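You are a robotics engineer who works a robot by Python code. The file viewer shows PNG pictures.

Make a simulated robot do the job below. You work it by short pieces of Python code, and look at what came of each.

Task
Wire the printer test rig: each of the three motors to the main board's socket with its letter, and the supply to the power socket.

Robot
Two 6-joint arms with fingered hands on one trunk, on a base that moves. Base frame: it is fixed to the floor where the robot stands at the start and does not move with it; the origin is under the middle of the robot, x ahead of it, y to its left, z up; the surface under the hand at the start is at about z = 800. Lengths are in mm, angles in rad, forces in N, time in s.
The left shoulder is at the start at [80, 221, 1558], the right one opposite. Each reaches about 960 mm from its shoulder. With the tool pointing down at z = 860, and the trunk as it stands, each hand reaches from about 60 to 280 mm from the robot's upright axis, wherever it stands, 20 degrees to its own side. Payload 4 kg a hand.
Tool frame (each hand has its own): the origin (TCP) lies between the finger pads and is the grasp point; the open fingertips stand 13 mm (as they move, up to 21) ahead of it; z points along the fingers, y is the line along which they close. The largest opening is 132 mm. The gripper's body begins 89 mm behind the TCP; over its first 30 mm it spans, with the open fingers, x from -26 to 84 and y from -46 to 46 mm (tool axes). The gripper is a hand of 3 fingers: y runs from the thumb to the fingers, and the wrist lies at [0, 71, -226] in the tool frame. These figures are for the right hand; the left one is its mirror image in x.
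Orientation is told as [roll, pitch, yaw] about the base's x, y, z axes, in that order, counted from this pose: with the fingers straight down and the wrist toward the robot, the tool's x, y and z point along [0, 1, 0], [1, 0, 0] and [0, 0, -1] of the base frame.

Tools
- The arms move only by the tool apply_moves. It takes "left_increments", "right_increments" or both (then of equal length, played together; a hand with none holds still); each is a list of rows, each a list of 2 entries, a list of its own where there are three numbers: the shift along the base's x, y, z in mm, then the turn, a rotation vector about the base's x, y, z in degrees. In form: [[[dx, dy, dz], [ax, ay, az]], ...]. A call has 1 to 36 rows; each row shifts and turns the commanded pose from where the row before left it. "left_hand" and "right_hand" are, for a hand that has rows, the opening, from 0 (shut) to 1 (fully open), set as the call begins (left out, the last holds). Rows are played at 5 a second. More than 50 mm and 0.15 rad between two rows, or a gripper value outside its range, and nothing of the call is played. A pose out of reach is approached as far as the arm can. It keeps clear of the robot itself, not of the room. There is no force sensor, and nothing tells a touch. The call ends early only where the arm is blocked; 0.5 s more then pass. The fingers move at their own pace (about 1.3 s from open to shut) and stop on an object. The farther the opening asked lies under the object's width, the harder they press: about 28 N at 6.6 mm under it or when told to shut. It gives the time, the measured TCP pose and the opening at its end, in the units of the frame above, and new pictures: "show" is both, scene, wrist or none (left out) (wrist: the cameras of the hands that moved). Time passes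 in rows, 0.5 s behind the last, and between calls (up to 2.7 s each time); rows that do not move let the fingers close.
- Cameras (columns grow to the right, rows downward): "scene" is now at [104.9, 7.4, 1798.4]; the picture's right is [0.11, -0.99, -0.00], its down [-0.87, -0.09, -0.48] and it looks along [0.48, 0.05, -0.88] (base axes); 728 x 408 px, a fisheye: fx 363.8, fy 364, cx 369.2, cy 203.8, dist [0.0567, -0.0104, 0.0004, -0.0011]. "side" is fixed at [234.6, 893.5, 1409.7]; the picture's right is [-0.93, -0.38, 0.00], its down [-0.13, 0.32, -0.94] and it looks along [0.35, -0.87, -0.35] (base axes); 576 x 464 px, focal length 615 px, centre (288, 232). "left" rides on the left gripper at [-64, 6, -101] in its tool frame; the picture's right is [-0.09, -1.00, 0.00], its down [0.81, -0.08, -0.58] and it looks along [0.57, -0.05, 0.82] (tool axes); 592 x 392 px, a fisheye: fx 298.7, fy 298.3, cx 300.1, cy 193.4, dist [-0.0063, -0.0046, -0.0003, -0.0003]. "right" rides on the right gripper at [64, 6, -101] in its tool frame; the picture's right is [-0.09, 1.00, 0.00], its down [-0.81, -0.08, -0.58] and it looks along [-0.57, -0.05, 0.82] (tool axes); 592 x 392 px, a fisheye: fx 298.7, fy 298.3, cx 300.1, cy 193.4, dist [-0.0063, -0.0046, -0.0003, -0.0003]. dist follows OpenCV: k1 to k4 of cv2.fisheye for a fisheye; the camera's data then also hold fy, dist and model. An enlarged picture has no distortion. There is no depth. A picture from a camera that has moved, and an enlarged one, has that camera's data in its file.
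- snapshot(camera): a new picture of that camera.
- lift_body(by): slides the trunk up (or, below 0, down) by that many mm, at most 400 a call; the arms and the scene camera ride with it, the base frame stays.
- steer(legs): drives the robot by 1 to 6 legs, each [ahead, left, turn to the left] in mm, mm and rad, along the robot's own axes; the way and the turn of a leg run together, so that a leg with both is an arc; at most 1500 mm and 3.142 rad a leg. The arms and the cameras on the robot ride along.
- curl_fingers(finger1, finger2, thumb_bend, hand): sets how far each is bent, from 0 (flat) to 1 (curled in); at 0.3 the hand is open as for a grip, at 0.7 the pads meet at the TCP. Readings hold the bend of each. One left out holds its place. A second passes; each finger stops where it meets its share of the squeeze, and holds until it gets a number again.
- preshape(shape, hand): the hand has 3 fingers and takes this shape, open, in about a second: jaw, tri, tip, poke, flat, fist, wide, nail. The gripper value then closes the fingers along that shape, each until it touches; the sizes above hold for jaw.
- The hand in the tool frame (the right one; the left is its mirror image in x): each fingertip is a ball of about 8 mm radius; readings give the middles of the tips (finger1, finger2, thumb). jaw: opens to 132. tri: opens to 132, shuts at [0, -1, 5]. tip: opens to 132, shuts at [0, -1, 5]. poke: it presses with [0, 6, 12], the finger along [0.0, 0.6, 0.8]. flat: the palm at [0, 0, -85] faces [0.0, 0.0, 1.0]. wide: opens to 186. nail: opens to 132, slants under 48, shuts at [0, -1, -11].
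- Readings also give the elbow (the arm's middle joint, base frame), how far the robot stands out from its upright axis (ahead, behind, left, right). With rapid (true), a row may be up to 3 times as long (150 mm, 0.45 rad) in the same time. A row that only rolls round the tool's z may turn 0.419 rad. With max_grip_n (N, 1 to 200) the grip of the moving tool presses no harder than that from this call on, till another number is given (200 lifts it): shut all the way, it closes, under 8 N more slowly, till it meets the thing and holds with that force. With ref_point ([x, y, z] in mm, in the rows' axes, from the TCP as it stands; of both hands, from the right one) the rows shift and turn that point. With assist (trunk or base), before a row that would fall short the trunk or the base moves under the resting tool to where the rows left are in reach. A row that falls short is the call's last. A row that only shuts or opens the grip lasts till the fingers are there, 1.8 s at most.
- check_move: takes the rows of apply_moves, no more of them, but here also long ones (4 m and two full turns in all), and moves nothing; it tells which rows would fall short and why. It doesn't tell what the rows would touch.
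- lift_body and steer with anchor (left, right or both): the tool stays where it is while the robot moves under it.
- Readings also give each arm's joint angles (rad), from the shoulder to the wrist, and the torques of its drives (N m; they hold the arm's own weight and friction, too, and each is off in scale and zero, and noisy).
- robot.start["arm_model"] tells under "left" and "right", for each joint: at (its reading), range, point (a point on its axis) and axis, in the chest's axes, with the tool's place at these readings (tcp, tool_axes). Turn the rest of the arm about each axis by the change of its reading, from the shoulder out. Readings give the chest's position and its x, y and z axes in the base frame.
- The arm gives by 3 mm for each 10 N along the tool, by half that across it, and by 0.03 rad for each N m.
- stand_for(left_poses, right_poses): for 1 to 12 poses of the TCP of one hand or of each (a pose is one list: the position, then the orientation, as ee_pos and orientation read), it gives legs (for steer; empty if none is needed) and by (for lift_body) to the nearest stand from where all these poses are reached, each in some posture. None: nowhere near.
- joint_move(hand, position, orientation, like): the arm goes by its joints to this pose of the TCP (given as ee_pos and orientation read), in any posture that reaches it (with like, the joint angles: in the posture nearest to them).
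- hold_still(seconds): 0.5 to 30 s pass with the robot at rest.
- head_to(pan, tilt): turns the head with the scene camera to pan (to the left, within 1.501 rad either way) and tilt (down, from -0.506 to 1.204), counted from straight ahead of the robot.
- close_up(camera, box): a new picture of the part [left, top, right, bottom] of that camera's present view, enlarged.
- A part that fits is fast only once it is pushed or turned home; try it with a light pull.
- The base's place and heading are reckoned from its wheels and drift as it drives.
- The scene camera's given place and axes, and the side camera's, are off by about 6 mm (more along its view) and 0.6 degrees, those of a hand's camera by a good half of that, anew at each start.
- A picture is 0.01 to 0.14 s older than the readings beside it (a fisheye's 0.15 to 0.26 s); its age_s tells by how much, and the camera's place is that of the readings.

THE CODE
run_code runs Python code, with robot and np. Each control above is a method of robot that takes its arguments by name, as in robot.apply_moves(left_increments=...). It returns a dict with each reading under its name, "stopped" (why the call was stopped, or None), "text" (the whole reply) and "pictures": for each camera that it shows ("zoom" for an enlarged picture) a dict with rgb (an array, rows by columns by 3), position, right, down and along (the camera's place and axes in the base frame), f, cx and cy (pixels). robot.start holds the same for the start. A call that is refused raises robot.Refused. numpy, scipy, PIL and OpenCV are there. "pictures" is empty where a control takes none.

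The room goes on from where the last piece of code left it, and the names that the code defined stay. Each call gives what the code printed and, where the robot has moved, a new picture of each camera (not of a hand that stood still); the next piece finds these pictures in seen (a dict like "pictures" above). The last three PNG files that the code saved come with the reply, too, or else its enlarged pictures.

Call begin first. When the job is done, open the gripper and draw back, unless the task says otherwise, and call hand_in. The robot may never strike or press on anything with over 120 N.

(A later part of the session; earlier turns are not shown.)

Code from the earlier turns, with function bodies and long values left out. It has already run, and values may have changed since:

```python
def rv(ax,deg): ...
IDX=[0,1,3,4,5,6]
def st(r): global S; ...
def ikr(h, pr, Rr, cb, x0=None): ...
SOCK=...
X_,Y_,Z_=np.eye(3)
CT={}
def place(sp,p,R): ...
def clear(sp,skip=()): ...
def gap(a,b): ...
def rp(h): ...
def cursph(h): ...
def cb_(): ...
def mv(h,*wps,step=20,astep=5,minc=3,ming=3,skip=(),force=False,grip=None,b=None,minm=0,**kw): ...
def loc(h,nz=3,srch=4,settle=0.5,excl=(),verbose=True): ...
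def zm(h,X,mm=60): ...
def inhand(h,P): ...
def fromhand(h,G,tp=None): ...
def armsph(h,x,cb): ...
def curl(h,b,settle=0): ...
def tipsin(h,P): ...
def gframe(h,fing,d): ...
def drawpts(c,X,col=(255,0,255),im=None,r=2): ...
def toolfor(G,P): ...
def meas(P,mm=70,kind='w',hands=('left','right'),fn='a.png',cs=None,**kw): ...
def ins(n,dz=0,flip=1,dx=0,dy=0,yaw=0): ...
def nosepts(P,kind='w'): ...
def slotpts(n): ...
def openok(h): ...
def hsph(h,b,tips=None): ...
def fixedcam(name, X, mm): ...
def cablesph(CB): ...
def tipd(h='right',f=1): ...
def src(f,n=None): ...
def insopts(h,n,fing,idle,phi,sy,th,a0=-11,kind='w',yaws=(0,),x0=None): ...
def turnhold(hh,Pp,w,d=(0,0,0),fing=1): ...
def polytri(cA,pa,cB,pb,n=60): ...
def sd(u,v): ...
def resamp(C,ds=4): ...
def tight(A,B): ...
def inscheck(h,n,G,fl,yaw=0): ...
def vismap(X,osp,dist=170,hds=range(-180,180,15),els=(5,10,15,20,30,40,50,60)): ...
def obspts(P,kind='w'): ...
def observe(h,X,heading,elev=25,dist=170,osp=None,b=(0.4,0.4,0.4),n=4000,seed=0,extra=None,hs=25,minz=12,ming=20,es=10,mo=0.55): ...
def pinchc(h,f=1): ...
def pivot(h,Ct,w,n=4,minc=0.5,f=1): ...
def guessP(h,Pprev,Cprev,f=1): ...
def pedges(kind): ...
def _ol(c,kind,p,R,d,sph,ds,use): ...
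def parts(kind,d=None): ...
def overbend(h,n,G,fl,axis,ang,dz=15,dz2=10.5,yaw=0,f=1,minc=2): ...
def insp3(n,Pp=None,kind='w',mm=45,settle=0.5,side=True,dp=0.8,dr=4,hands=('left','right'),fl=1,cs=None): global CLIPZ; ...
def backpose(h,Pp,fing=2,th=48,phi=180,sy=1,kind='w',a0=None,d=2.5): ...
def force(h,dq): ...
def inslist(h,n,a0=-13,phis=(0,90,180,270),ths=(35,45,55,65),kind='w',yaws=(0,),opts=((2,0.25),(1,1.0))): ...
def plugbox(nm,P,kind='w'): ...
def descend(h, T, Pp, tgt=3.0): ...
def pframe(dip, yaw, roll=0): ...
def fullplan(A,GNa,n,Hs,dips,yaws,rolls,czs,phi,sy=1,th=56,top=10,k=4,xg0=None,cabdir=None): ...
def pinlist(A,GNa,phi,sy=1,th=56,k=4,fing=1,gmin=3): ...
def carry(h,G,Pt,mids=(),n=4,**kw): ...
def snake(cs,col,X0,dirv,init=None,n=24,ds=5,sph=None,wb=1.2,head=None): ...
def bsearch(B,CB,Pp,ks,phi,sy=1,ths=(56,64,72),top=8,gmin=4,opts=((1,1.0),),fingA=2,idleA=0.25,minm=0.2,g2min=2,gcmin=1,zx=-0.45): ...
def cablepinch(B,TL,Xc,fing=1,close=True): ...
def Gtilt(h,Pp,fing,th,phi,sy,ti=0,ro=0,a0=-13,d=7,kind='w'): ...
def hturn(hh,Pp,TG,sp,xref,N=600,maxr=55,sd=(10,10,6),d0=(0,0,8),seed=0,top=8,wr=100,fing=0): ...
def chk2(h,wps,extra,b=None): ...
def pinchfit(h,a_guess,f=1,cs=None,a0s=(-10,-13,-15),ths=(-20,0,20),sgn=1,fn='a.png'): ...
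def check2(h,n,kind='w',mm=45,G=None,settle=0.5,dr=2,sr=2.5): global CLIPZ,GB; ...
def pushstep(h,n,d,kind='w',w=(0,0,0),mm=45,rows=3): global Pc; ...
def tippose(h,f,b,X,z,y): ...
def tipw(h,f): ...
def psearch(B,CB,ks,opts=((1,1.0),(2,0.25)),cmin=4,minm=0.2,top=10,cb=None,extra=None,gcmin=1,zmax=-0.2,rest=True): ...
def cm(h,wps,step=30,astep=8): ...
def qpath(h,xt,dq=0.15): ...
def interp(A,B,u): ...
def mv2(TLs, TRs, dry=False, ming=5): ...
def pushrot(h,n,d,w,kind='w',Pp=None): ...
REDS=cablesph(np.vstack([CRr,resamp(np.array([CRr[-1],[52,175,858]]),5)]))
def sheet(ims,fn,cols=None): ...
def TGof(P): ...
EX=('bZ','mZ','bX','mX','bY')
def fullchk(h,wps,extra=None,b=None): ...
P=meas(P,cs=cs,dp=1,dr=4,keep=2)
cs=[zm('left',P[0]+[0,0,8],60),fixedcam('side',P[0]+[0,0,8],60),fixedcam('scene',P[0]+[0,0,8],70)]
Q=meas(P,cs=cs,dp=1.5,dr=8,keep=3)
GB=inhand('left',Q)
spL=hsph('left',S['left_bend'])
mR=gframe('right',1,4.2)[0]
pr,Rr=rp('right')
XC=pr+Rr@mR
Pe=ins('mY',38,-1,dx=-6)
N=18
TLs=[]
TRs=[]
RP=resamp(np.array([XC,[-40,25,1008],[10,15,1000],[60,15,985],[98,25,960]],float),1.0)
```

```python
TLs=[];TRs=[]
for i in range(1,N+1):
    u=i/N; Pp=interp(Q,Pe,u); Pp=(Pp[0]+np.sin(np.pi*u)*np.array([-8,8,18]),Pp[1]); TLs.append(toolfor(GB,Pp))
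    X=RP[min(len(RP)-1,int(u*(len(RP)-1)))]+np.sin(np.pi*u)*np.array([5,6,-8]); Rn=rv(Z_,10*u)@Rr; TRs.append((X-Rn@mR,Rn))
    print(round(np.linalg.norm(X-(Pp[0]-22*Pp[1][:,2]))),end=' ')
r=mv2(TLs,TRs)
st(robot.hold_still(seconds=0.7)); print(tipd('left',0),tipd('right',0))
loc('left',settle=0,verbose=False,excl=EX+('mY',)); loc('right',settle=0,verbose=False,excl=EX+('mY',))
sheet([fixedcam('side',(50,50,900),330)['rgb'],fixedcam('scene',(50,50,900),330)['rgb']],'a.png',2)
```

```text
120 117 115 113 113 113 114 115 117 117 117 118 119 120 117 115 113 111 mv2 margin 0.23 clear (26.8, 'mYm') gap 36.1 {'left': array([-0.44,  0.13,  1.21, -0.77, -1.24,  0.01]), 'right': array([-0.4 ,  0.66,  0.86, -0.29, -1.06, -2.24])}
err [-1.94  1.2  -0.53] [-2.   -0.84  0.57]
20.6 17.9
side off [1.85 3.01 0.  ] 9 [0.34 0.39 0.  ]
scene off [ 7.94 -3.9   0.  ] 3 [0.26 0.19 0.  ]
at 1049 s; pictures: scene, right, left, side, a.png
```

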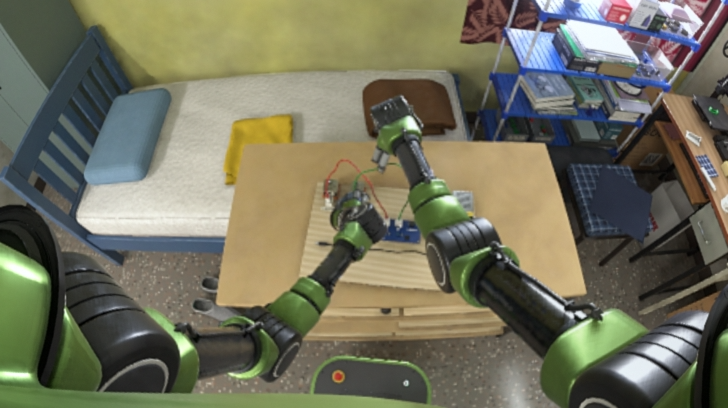

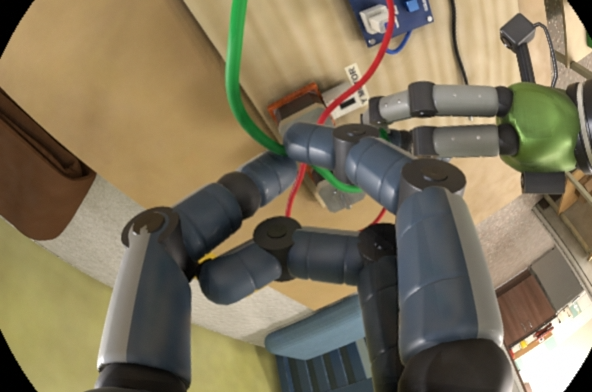

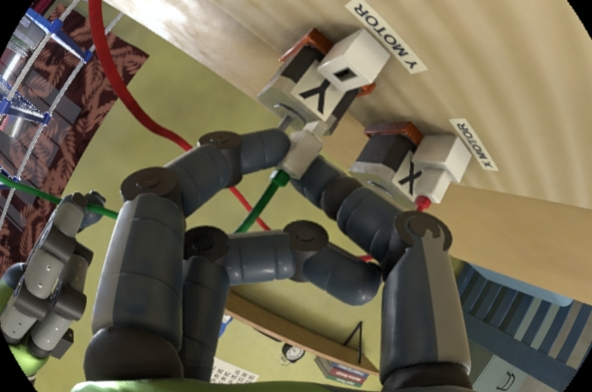

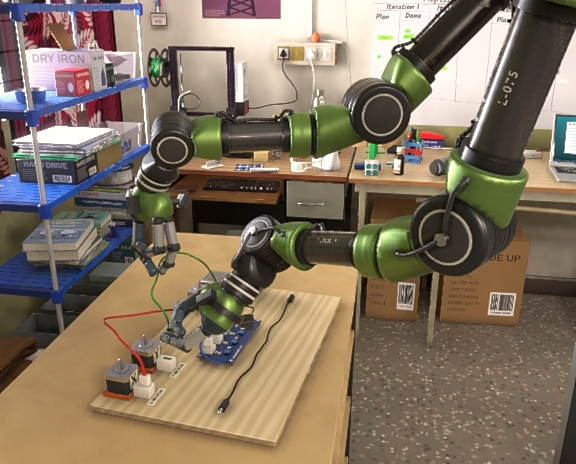

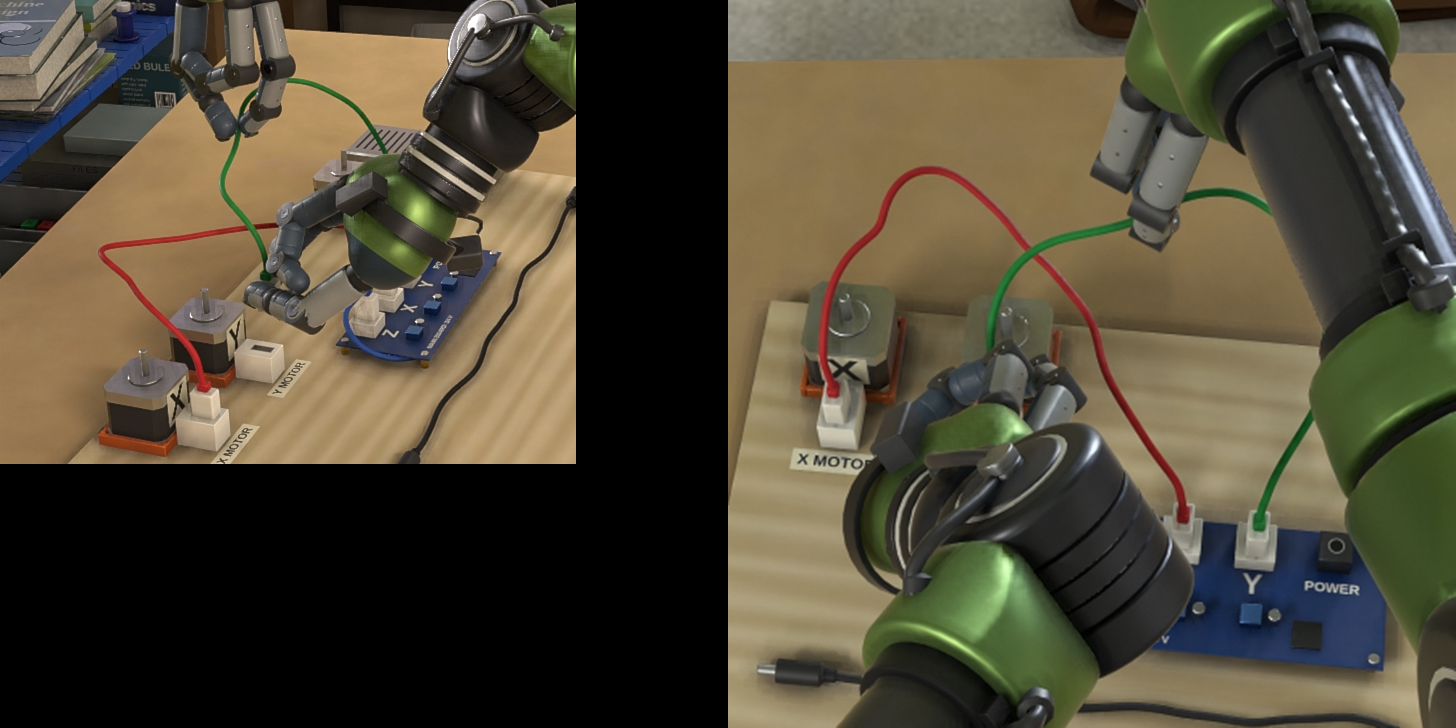

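```python
p,R=rp('right')
mv('right',(p+[28,6,-22],R),step=8)
curl('right',[0.62,None,0.55],0.8)
p,R=rp('right')
mv('right',(p+[0,0,30],R),(p+[0,-10,80],R),step=12)
st(robot.hold_still(seconds=1))
loc('left',settle=0,verbose=False,excl=EX+('mY',)); loc('right',settle=0,verbose=False,excl=EX+('mY',))
cs=[fixedcam('side',(70,30,900),330),fixedcam('scene',(70,30,900),330),zm('right',(90,10,900),300)]
sheet([c['rgb'] for c in cs],'a.png',3); print(tipd('left',0))
```

```text
mv right margin 0.132 clear (83.4, 'mYs') gap 64.9 err [ 0.06 -1.47 -1.39] 0.1
curl right [0.62, 1.0, 0.55] [[12.6, 21.7, 5.5], [-12.0, -22.0, -44.0], [-0.3, -33.9, 4.0]]
mv right margin 0.233 clear (84.9, 'mYs') gap 66.6 err [-5.43  0.25 -3.2 ] 0.2
Traceback (most recent call last):
  File "code367", line 5, in <module>
    mv('right',(p+[0,0,30],R),(p+[0,-10,80],R),step=12)
    ~~^^^^^^^^^^^^^^^^^^^^^^^^^^^^^^^^^^^^^^^^^^^^^^^^^
  File "code30", line 62, in mv
    if r.get('stopped') or np.linalg.norm(e)>6 or ea>3: raise RuntimeError('move fell short: '+r['text'][-400:])
                                                        ^^^^^^^^^^^^^^^^^^^^^^^^^^^^^^^^^^^^^^^^^^^^^^^^^^^^^^^^
RuntimeError: move fell short: 1.42, -0.04]
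right_elbow: [511.1, -134.6, 1257.4]
right joints allow a turn about the tool's z of: [0.873, -0.524]
trunk travel left (down, up): [-775.0, 65.0]
robot x, y, heading: [169.5, -48.4, 0.118]
stands out: [768.0, 290.0, 316.0, 314.0]
chest position: [173.6, -50.1, 1522.2]
chest axes: [[0.9933, 0.1159, -0.0025], [-0.1159, 0.9933, 0.0], [0.0025, 0.0003, 1.0]]
head pan, tilt: [0.108, 1.063]
at 1056 s; pictures: scene, right, left, side
```

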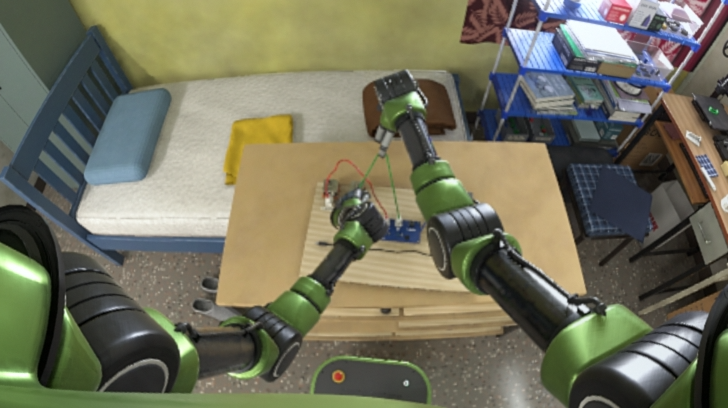

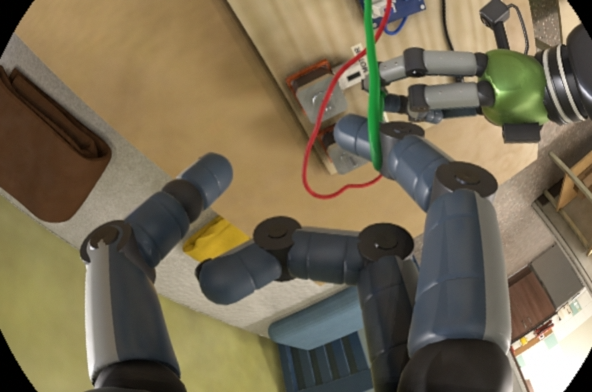

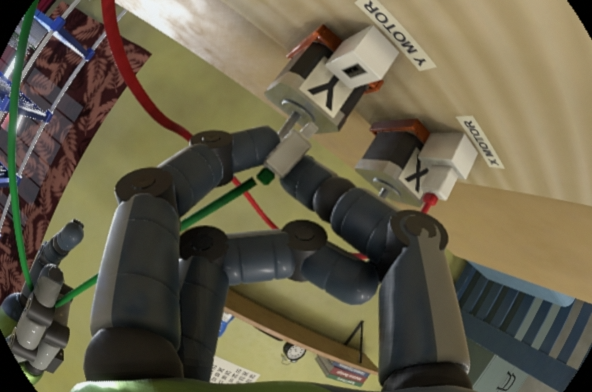

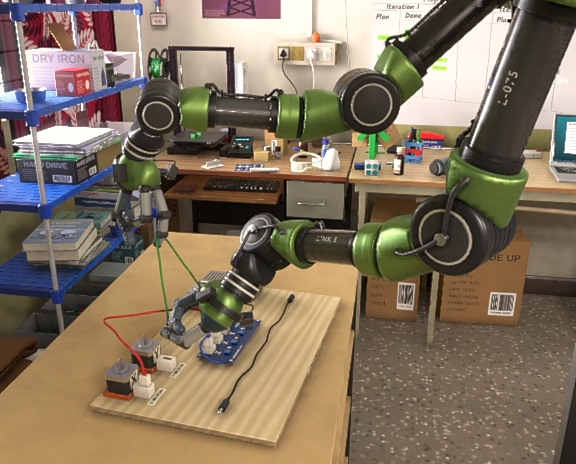

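```python
p,R=rp('right')
mv('right',(p+[-18,0,-40],R),step=10)
st(robot.hold_still(seconds=0.6)); print(tipd('left',0),S['left_fingertips'],S['right_fingertips'])
loc('left',settle=0,verbose=False,excl=EX+('mY',)); loc('right',settle=0,verbose=False,excl=EX+('mY',))
Pp=fromhand('left',GB)
cs=[fixedcam('side',(90,30,930),230),fixedcam('scene',(0,-20,850),110),zm('left',Pp[0]+[0,0,10],70),zm('right',rp('right')[0],130)]
sheet([c['rgb'] for c in cs],'a.png',2)
```

```text
mv right margin 0.616 clear (112.6, 'mYs') gap 63.0 err [2.18 0.68 4.4 ] 0.3
19.4 [[-11.8, 14.5, 4.1], [12.0, -20.4, -43.9], [-0.1, -0.6, 0.6]] [[11.9, 21.5, 6.4], [-12.0, -22.0, -44.0], [-0.3, -33.9, 4.0]]
side off [1.91 2.93 0.  ] 9 [0.34 0.4  0.  ]
scene off [ 7.94 -3.82  0.  ] 3 [0.26 0.19 0.  ]
at 1059 s; pictures: scene, right, left, side, a.png
```

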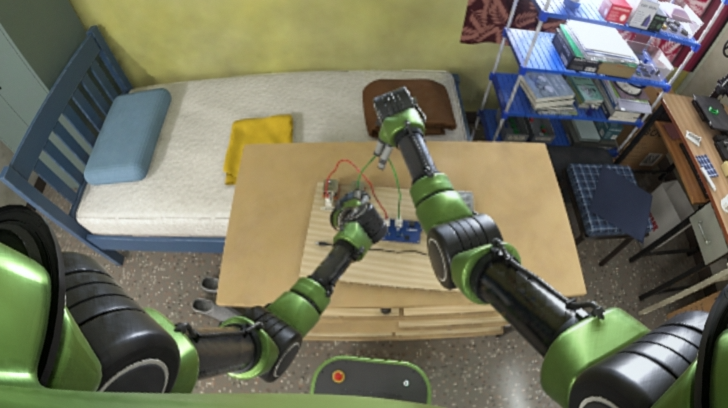

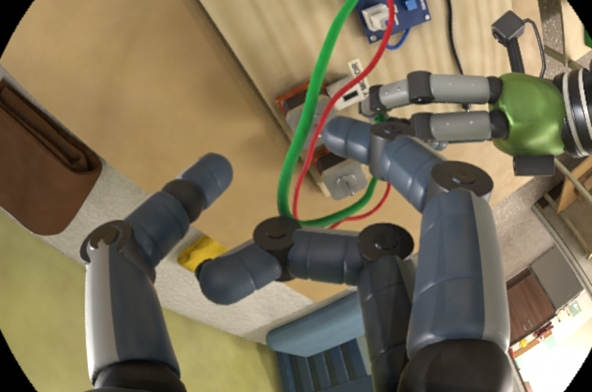

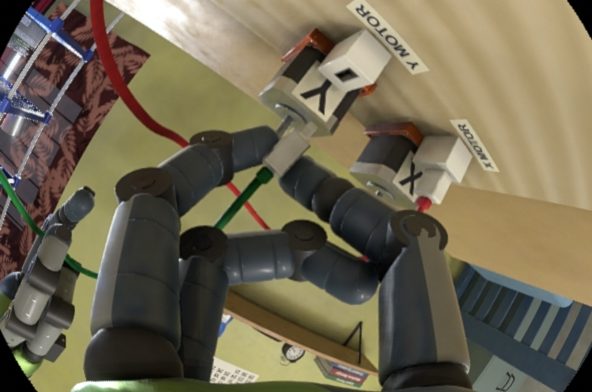

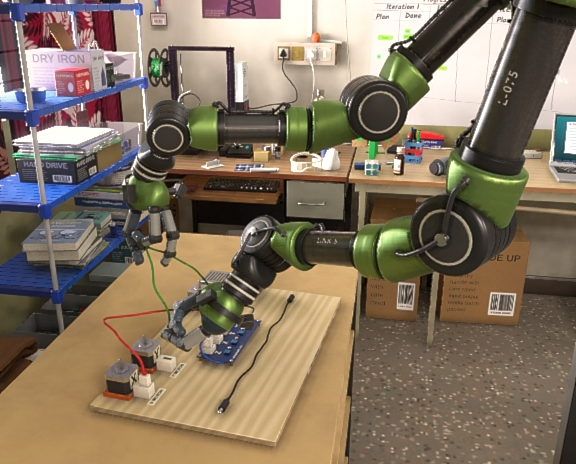

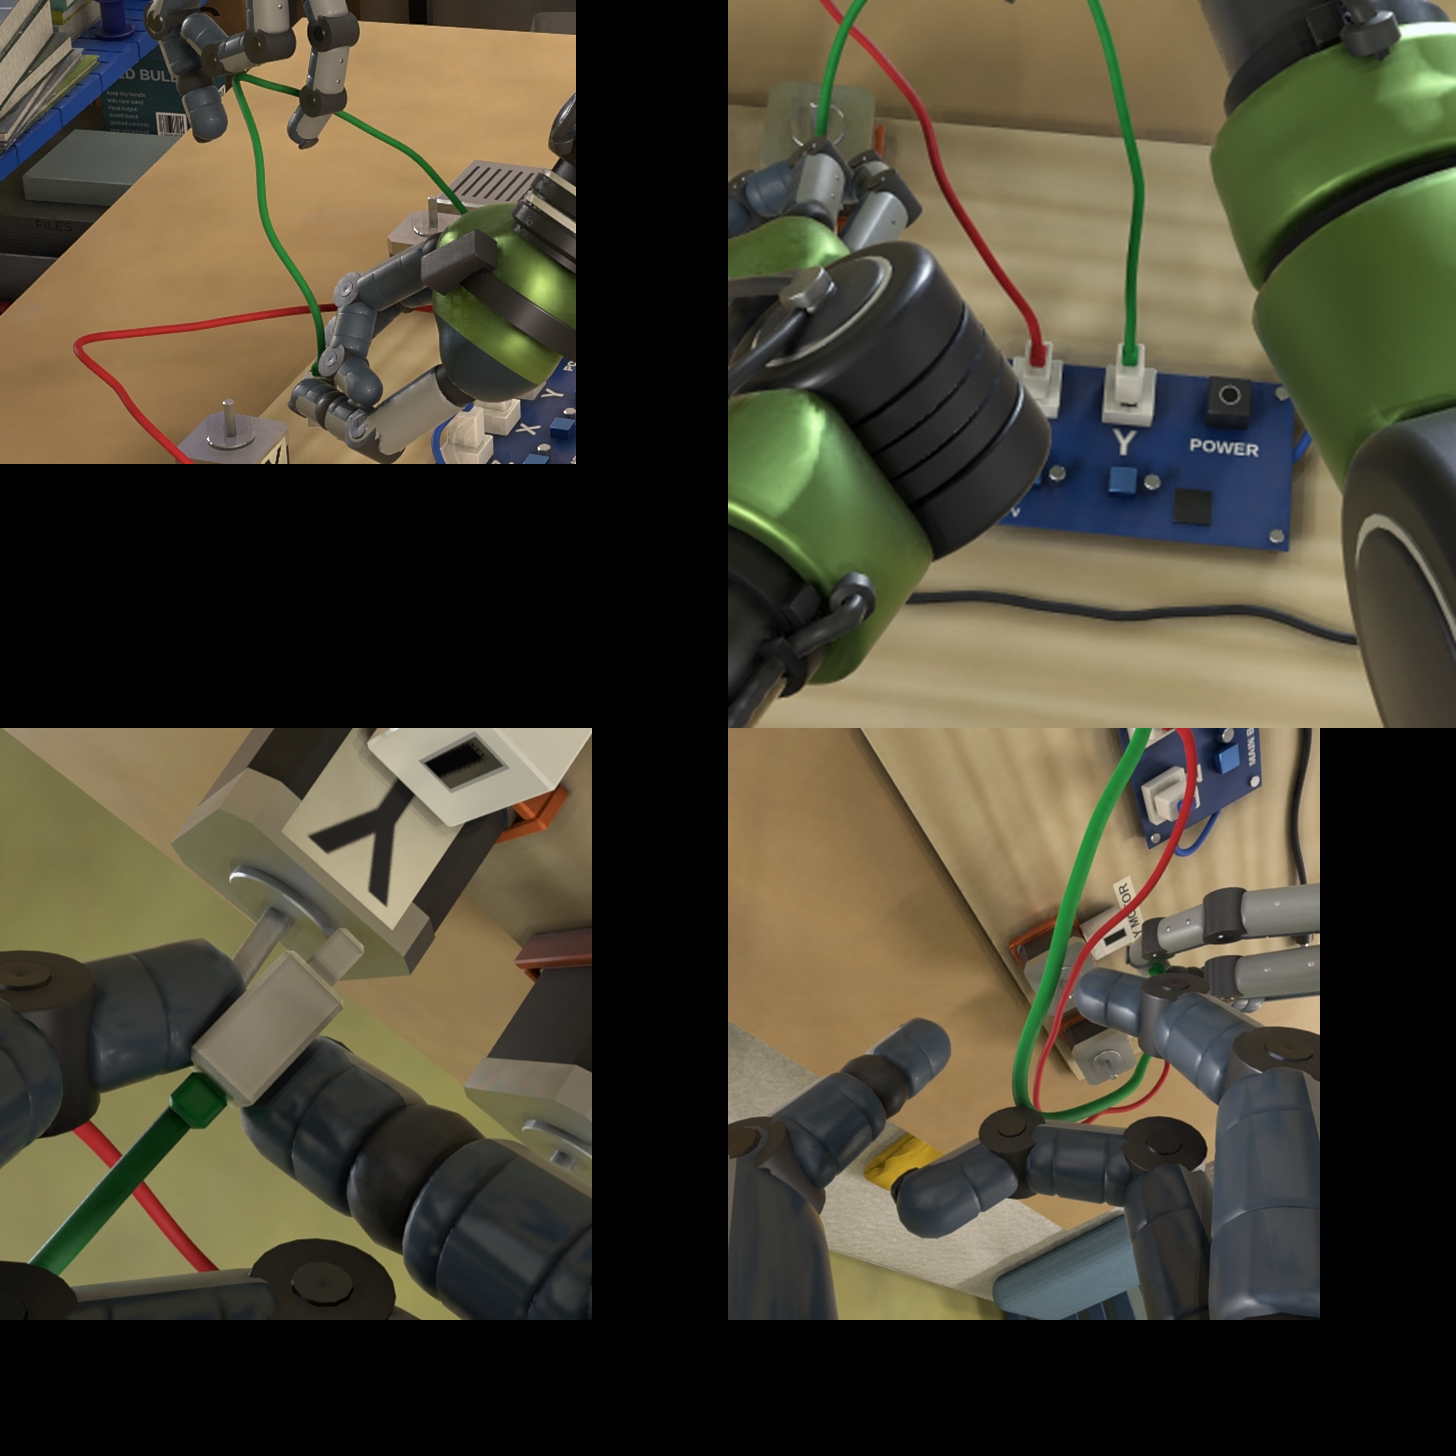

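```python
cs=[zm('left',Pp[0]+[0,0,10],60),fixedcam('side',Pp[0]+[0,0,10],60),zm('right',Pp[0]+[0,0,10],70)]
Q=pinchfit('left',np.array([-0.1,0.2,-1]),f=0,cs=cs,a0s=(-8,-11,-14),ths=(-20,0,20),sgn=1)
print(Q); src(pinchc)
```

```text
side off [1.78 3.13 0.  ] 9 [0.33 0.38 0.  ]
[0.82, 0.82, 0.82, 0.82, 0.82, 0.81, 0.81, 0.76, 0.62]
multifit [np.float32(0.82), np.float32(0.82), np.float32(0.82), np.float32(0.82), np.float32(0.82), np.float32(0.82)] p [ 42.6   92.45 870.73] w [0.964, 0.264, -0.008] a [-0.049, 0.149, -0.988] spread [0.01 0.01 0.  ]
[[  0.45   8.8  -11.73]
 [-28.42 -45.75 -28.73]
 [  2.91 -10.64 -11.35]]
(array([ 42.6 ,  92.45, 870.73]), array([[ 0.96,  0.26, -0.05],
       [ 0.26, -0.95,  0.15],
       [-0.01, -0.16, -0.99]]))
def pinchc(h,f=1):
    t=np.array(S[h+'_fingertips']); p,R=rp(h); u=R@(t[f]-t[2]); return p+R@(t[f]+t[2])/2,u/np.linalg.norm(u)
at 1059 s; pictures: a.png
```

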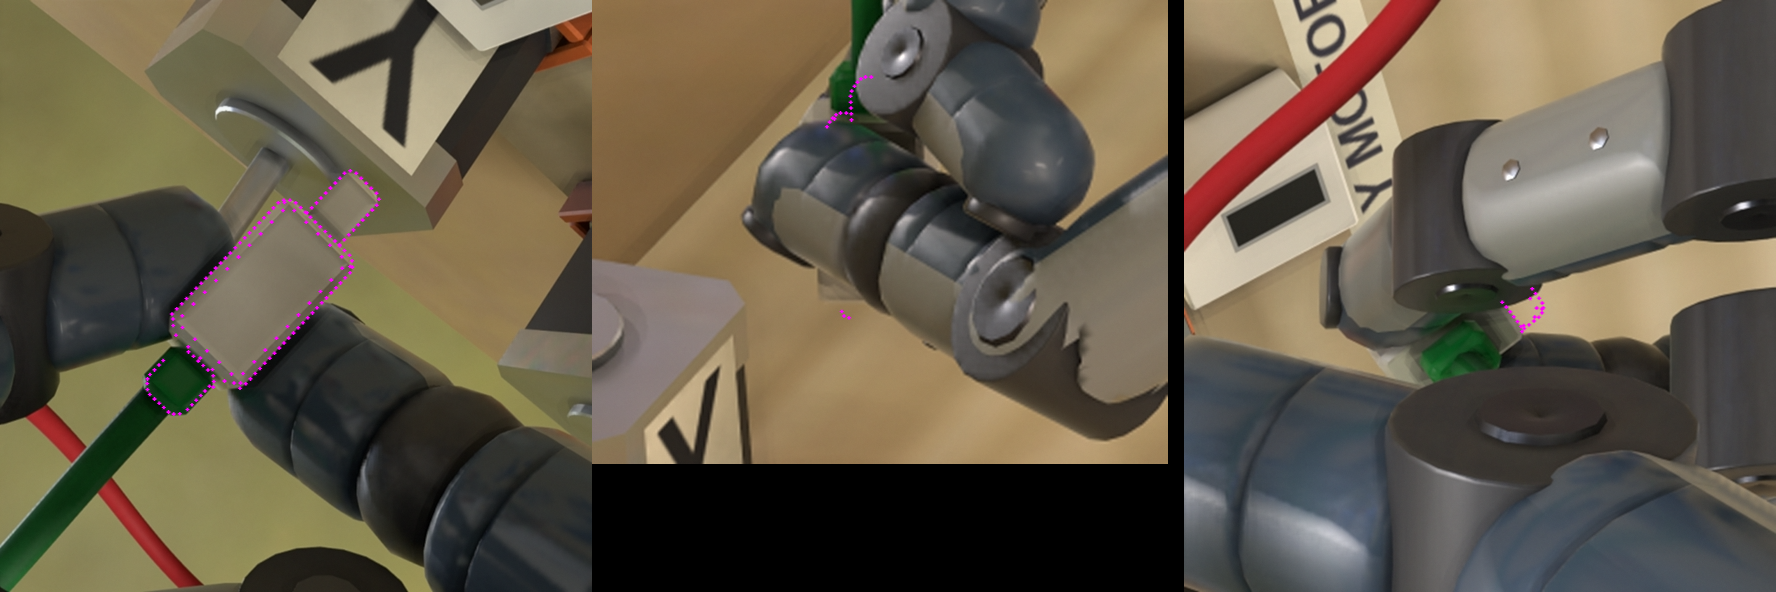

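```python
print(S['left_bend'],S['left_fingertips'])
Q2=meas((Q[0]+Q[1][:,0]*2.5,Q[1]),cs=cs,dp=1.5,dr=6,keep=3); print(tipsin('left',Q2))
G2=inhand('left',Q2); spL=hsph('left',S['left_bend'],S['left_fingertips'])
for dz in (0,10,30):
    T=toolfor(G2,ins('mY',dz,-1)); q=place(spL,*T); print(dz,clear(q),round(gap(q,REDS),1),ikr('left',*T,cb_(),np.array(S['left_joint angles'])[IDX]))
```

```text
[0.66, 1.0, 0.73] [[-11.8, 14.5, 4.1], [12.0, -20.4, -43.9], [-0.1, -0.6, 0.6]]
multifit [np.float32(0.82), np.float32(0.82), np.float32(0.82), np.float32(0.82), np.float32(0.81), np.float32(0.81)] p [ 42.56  92.49 870.74] w [0.964, 0.267, -0.007] a [-0.05, 0.152, -0.987] spread [0.03 0.02 0.01]
[[  0.45   8.81 -11.75]
 [-28.25 -45.88 -28.58]
 [  2.97 -10.62 -11.31]]
0 (2.3, 'mY') 31.3 (array([-0.26,  0.1 ,  1.12, -0.61, -0.79, -0.27]), np.float64(0.8245145906205467))
10 (7.2, 'mYm') 27.8 (array([-0.26,  0.08,  1.17, -0.59, -0.81, -0.3 ]), np.float64(0.8737962827030201))
30 (16.9, 'mYm') 21.9 (array([-0.26,  0.06,  1.27, -0.55, -0.87, -0.35]), np.float64(0.9650502779400938))
at 1059 s; pictures: a.png
```

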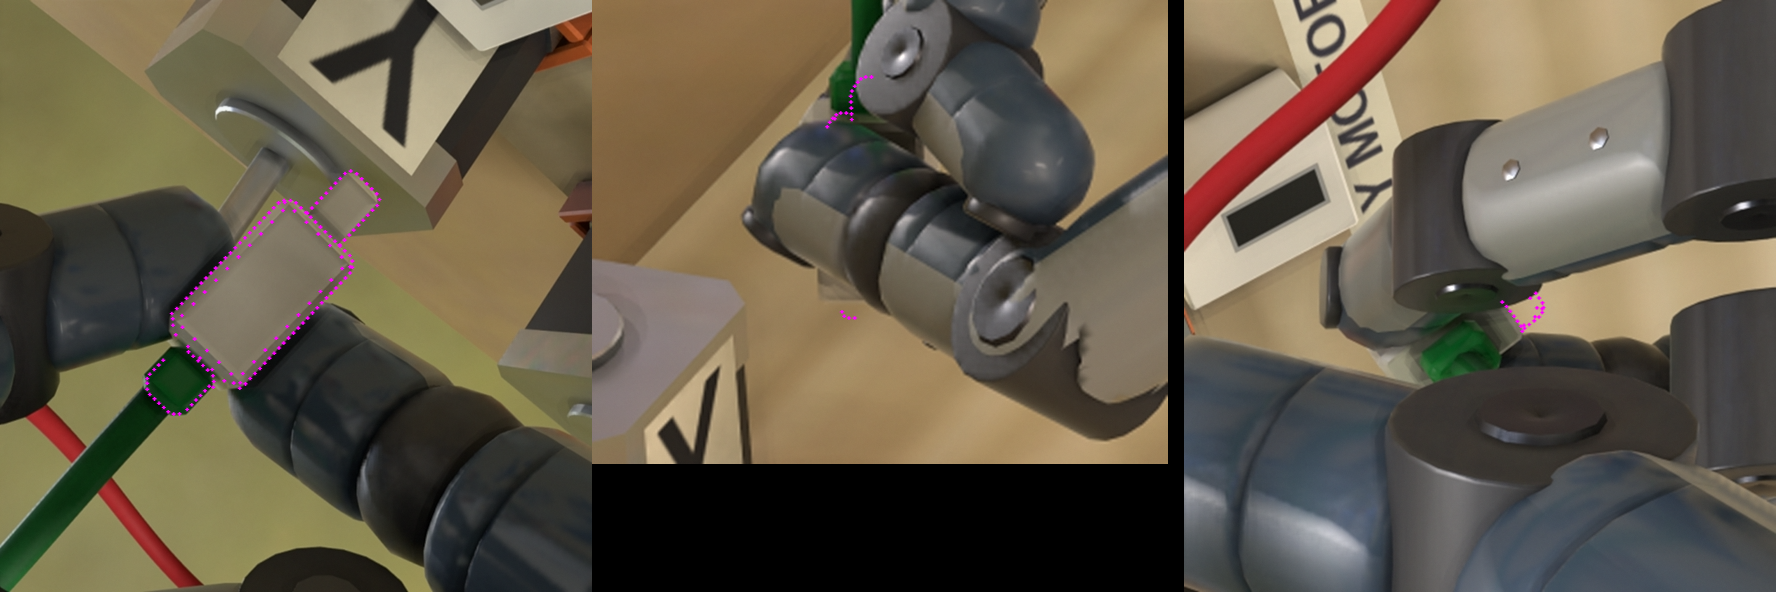

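```python
print(rp('right')[0], gap(place(hsph('right',[0.3,1,0.35]),*rp('right')),cursph('left')))
curl('right',[0.3,None,0.35],1.0)
p,R=rp('right')
mv('right',(p+[0,0,18],R),step=6)
st(robot.hold_still(seconds=0.6)); loc('right',settle=0,verbose=False,excl=EX+('mY',))
cs=[fixedcam('side',(90,30,950),230),zm('right',rp('right')[0],200)]
sheet([c['rgb'] for c in cs],'a.png',2)
```

```text
[108.54  23.84 984.18] 51.36658514639367
curl right [0.32, 1.0, 0.35] [[12.1, 70.5, 6.2], [-12.0, -22.0, -44.0], [-0.3, -67.8, 3.7]]
mv right margin 0.636 clear (134.9, 'loopZ') gap 58.9 err [-1.25  0.6   0.91] 0.2
side off [1.91 2.93 0.  ] 9 [0.34 0.4  0.  ]
at 1063 s; pictures: scene, right, side, a.png
```

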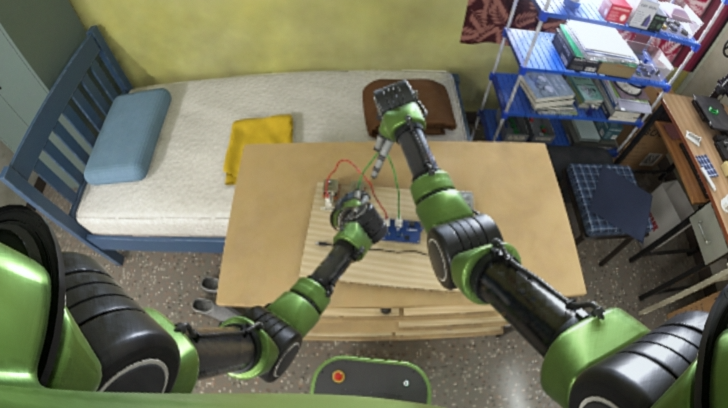

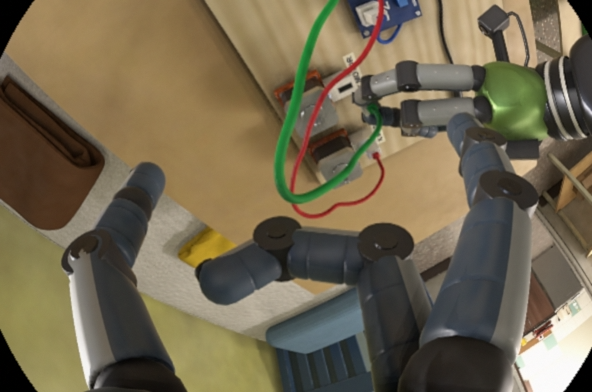

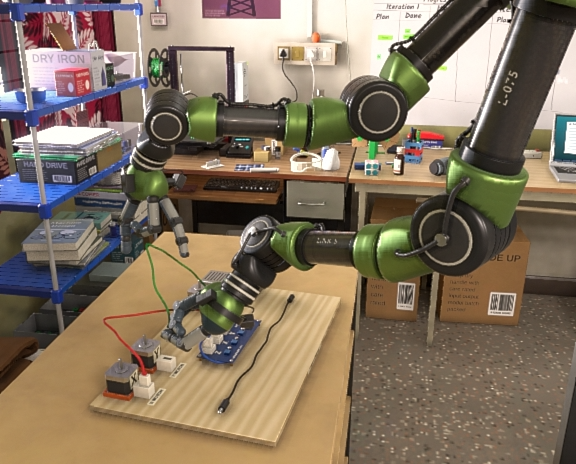

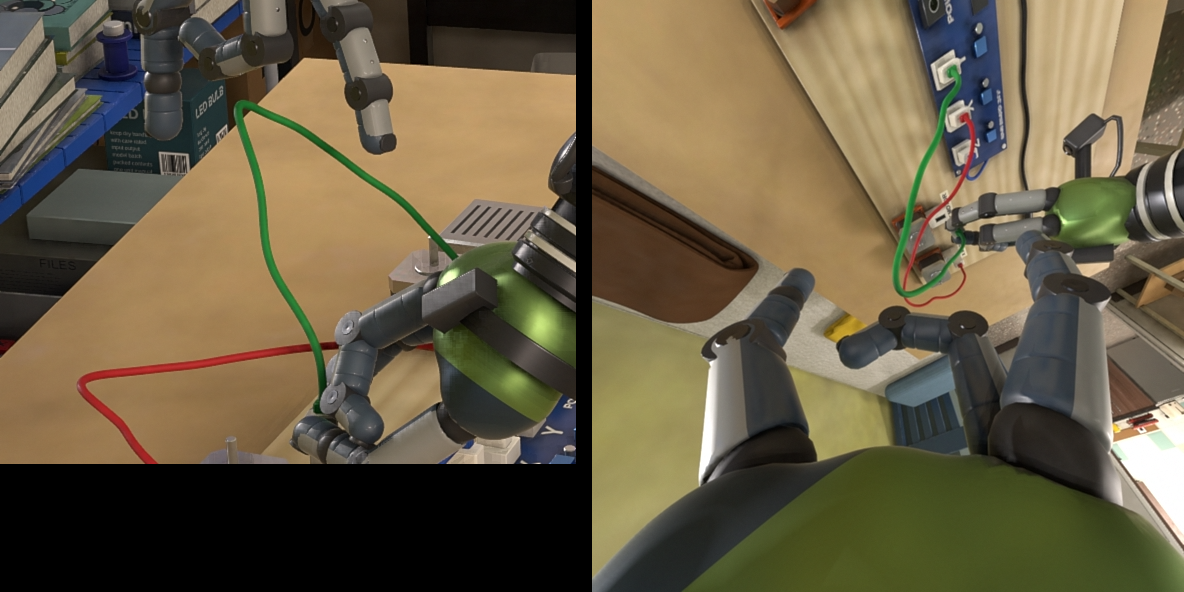

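```python
p,R=rp('right')
mv('right',(p+[0,0,30],R),(p+[-10,-20,60],R),step=10)
st(robot.hold_still(seconds=0.6)); loc('right',settle=0,verbose=False,excl=EX+('mY',)); loc('left',settle=0,verbose=False,excl=EX+('mY',))
cs=[fixedcam('side',(70,30,930),260),zm('right',(70,20,920),220),fixedcam('scene',(70,30,930),230),zm('left',(70,20,930),350)]
init=np.array([[10,-36,880],[35,-30,915],[70,-10,955],[105,15,990],[112,35,1000],[100,55,975],[80,75,940],[55,88,910],[46,90,893]],float)
CG=snake(cs,'g',(2,-36,857),(0.3,0,1),init,n=66)
print(np.round(CG[::4]).tolist())
sheet([drawpts(c,CG,(255,0,255)) for c in cs],'a.png',2)
```

```text
mv right margin 0.632 clear (153.3, 'mYs') gap 70.8 err [-1.96 -0.26 -0.96] 0.1
side off [1.9  2.92 0.  ] 9 [0.34 0.39 0.  ]
scene off [ 7.77 -3.9   0.  ] 3 [0.26 0.16 0.  ]
snake cost 752.7 visible 262
[[2.0, -36.0, 857.0], [12.0, -31.0, 883.0], [20.0, -29.0, 902.0], [30.0, -28.0, 917.0], [39.0, -28.0, 929.0], [51.0, -21.0, 945.0], [64.0, -16.0, 959.0], [78.0, -10.0, 972.0], [90.0, -2.0, 986.0], [103.0, 8.0, 999.0], [114.0, 22.0, 1009.0], [106.0, 38.0, 1005.0], [95.0, 48.0, 993.0], [82.0, 59.0, 975.0], [64.0, 80.0, 937.0], [52.0, 84.0, 922.0], [48.0, 87.0, 907.0]]
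at 1067 s; pictures: scene, right, side, a.png
```

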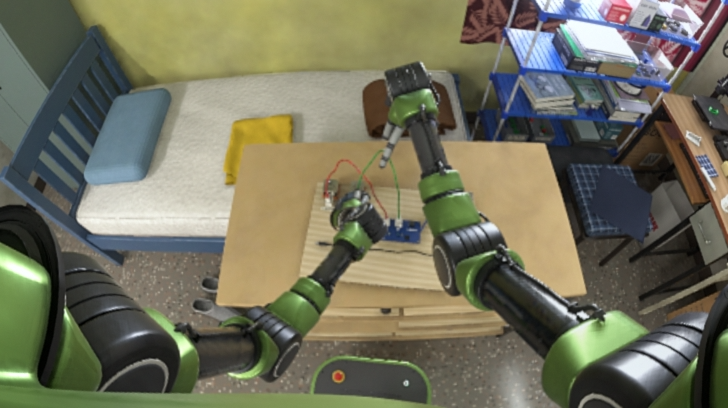

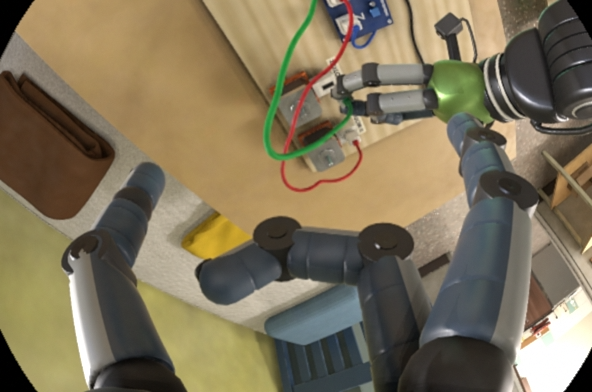

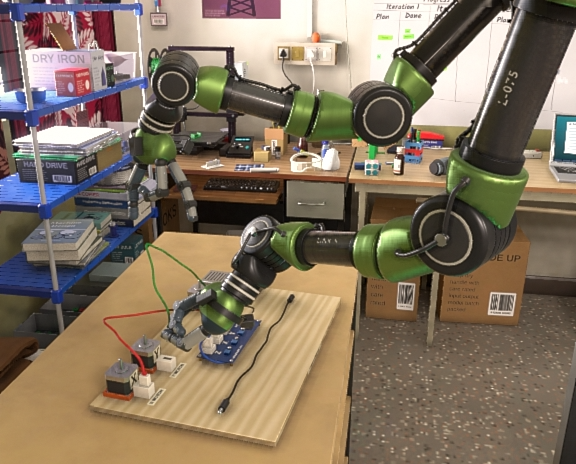

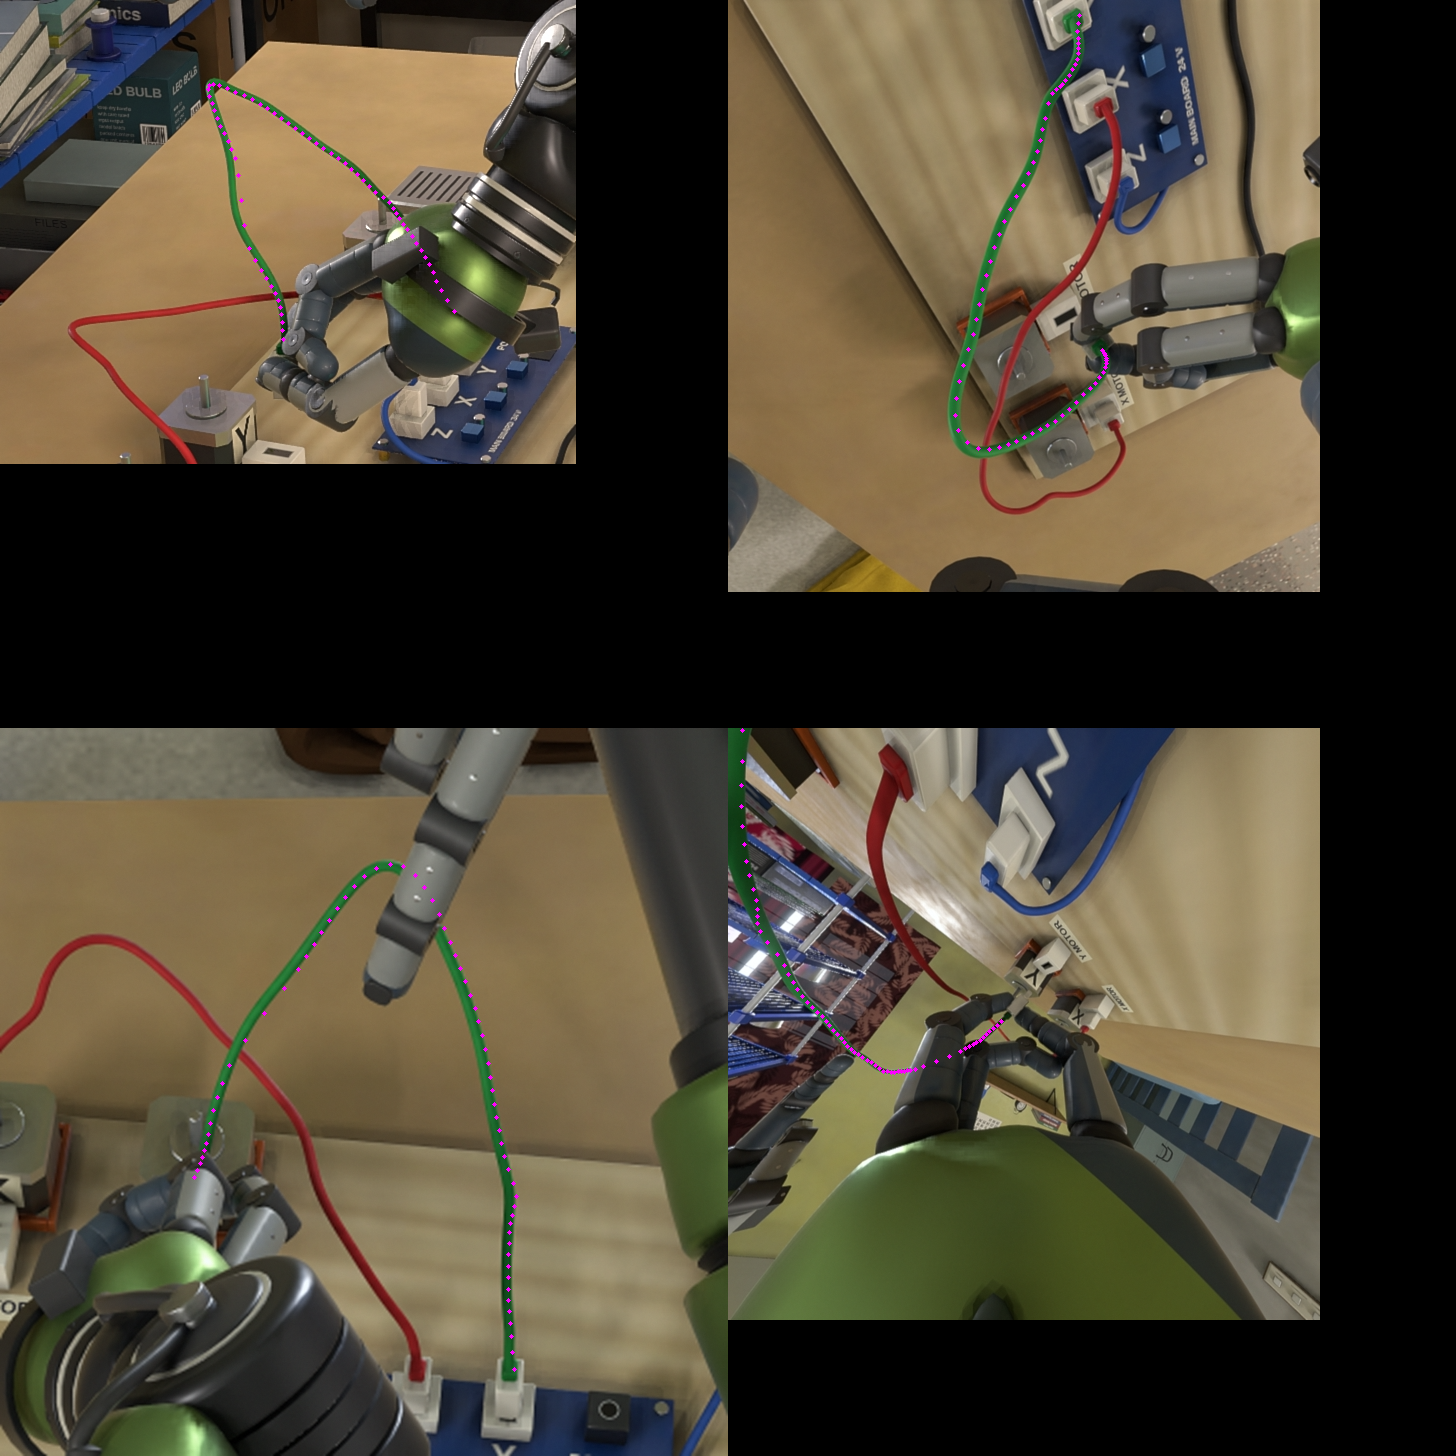

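```python
GS=cablesph(CG); GB=G2
src(nosepts); src(slotpts)
Th=toolfor(GB,ins('mY',10,-1)); ospL=place(spL,*Th)
pts=np.vstack([nosepts(ins('mY',10,-1)),slotpts('mY')[::6]])
GS2=GS.copy(); GS2[:,2]-=np.linspace(0,28,len(GS))
for hd,el in [(-75,22),(-60,25),(-100,20)]:
    try:
        o=observe('right',pts,hd,el,165,osp=ospL,extra=np.vstack([GS,GS2,REDS]),b=(0.66,1.0,0.67),n=4000,hs=15,es=7,ming=14); print(o[0],o[0]+o[1]@CT['right'],o[1][:,2]); OBS=globals().setdefault('OBS',{}); OBS[hd]=o
    except Exception as e: print(hd,e)
print(np.array(S['right_joint angles'])[IDX])
```

```text
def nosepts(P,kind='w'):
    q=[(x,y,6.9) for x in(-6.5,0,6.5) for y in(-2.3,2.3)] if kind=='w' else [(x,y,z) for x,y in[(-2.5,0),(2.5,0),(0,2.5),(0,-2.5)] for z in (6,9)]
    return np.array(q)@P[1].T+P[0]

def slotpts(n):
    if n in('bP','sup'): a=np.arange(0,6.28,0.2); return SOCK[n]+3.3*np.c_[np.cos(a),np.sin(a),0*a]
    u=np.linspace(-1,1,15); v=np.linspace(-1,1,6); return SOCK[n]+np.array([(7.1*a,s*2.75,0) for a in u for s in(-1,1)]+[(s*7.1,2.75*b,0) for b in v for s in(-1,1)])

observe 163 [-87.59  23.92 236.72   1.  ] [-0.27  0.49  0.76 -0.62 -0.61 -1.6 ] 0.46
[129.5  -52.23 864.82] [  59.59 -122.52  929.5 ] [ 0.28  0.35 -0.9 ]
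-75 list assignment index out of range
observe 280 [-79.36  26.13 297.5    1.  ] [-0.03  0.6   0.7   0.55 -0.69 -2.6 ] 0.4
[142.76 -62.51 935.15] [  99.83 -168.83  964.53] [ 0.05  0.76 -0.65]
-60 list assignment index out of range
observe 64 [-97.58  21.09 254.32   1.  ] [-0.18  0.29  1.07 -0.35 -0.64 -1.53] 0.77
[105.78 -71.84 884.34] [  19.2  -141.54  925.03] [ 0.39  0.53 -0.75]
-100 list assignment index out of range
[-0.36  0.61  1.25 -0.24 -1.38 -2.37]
at 1067 s; pictures: none, as the robot has not moved
```

```python
ob1=observe('right',pts,-75,22,165,osp=ospL,extra=np.vstack([GS,GS2,REDS]),b=(0.66,1.0,0.67),n=4000,hs=15,es=7,ming=14)
p,R=rp('right'); bb=[0.66,1.0,0.67]
w=[(p+[0,-50,10],R),(p+[20,-100,-20],interp((p,R),ob1[:2],0.4)[1]),(ob1[0]+[10,-35,70],interp((p,R),ob1[:2],0.9)[1]),(ob1[0]+[0,-8,20],ob1[1]),ob1[:2]]
fullchk('right',w,np.vstack([GS,REDS]),b=bb); cm('right',w)
AL=armsph('left',np.array(S['left_joint angles'])[IDX],cb_()); fullchk('right',w,AL,b=bb)
```

```text
observe 163 [-87.59  23.92 236.72   1.  ] [-0.27  0.49  0.76 -0.62 -0.61 -1.6 ] 0.46
full right margin 0.46 sh 0.44 clear (31.0, 'blueR1') gap arms 59.0 gap extra 34.1 [-0.27  0.49  0.76 -0.62 -0.61 -1.6 ]
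12 every row is in reach
right fingertips at the last pose, as now bent (base frame): [[802.0, 18.0, 856.0], [883.0, -36.0, 909.0], [925.0, -52.0, 860.0]]
full right margin 0.46 sh 0.44 clear (31.0, 'blueR1') gap arms 59.0 gap extra 64.2 [-0.27  0.49  0.76 -0.62 -0.61 -1.6 ]
at 1067 s; pictures: scene, side
```

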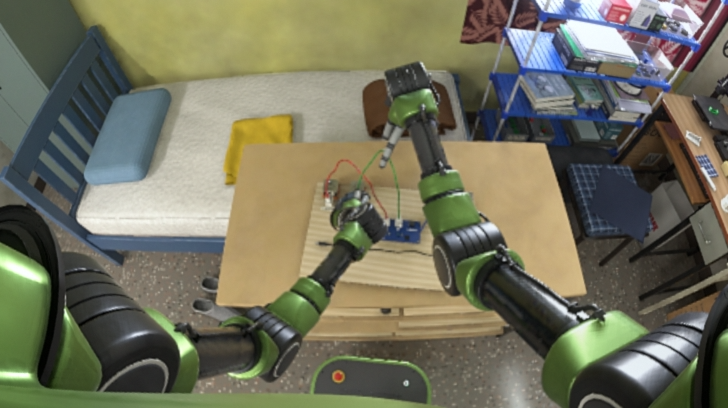

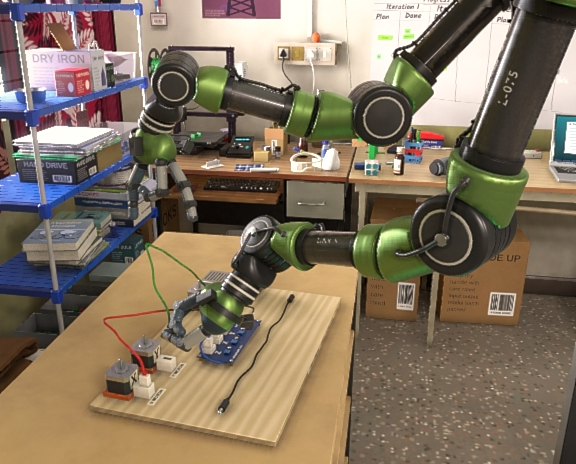

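```python
curl('right',[0.66,None,0.67],0.5)
mv('right',*w,step=20,astep=6)
st(robot.hold_still(seconds=0.6))
loc('right',settle=0,excl=EX+('mY',)); loc('left',settle=0,excl=EX+('mY',))
Pp=fromhand('left',GB)
cs=[zm('left',Pp[0]+[0,0,8],55),zm('right',Pp[0]+[0,0,8],55)]
Q=meas(Pp,cs=cs,dp=1.5,dr=5,keep=3,fn=None); print(tipsin('left',Q))
sheet(meas.ims+[zm('right',SOCK['bY']+[0,0,8],50)['rgb']],'a.png',3)
```

```text
curl right [0.6, 1.0, 0.67] [[12.0, 22.1, 9.0], [-12.0, -22.0, -44.0], [-0.1, -13.9, 4.0]]
mv right margin 0.461 clear (31.0, 'blueR1') gap 71.2 err [-2.26  1.07 -1.83] 0.4
loc right [128.53 -50.52 863.46] off [ 0.42  0.2  -1.47] sd [0.08 0.49 0.23] vs read [1.29 0.65 0.47] n 13 res 0.39
loc left [ 42.97 100.99 884.19] off [0. 0. 0.] sd [1. 1. 1.] vs read [-2.12  1.51 -2.1 ] n 0 res 0.0
multifit [np.float32(0.66), np.float32(0.66), np.float32(0.66), np.float32(0.66), np.float32(0.66), np.float32(0.66)] p [ 41.36  91.75 871.67] w [0.966, 0.251, 0.068] a [0.024, 0.174, -0.984] spread [0.11 0.05 0.32]
[[  2.69   8.75 -10.64]
 [-24.84 -45.88 -29.52]
 [  5.1  -10.69  -9.97]]
at 1073 s; pictures: scene, right, side, a.png
```

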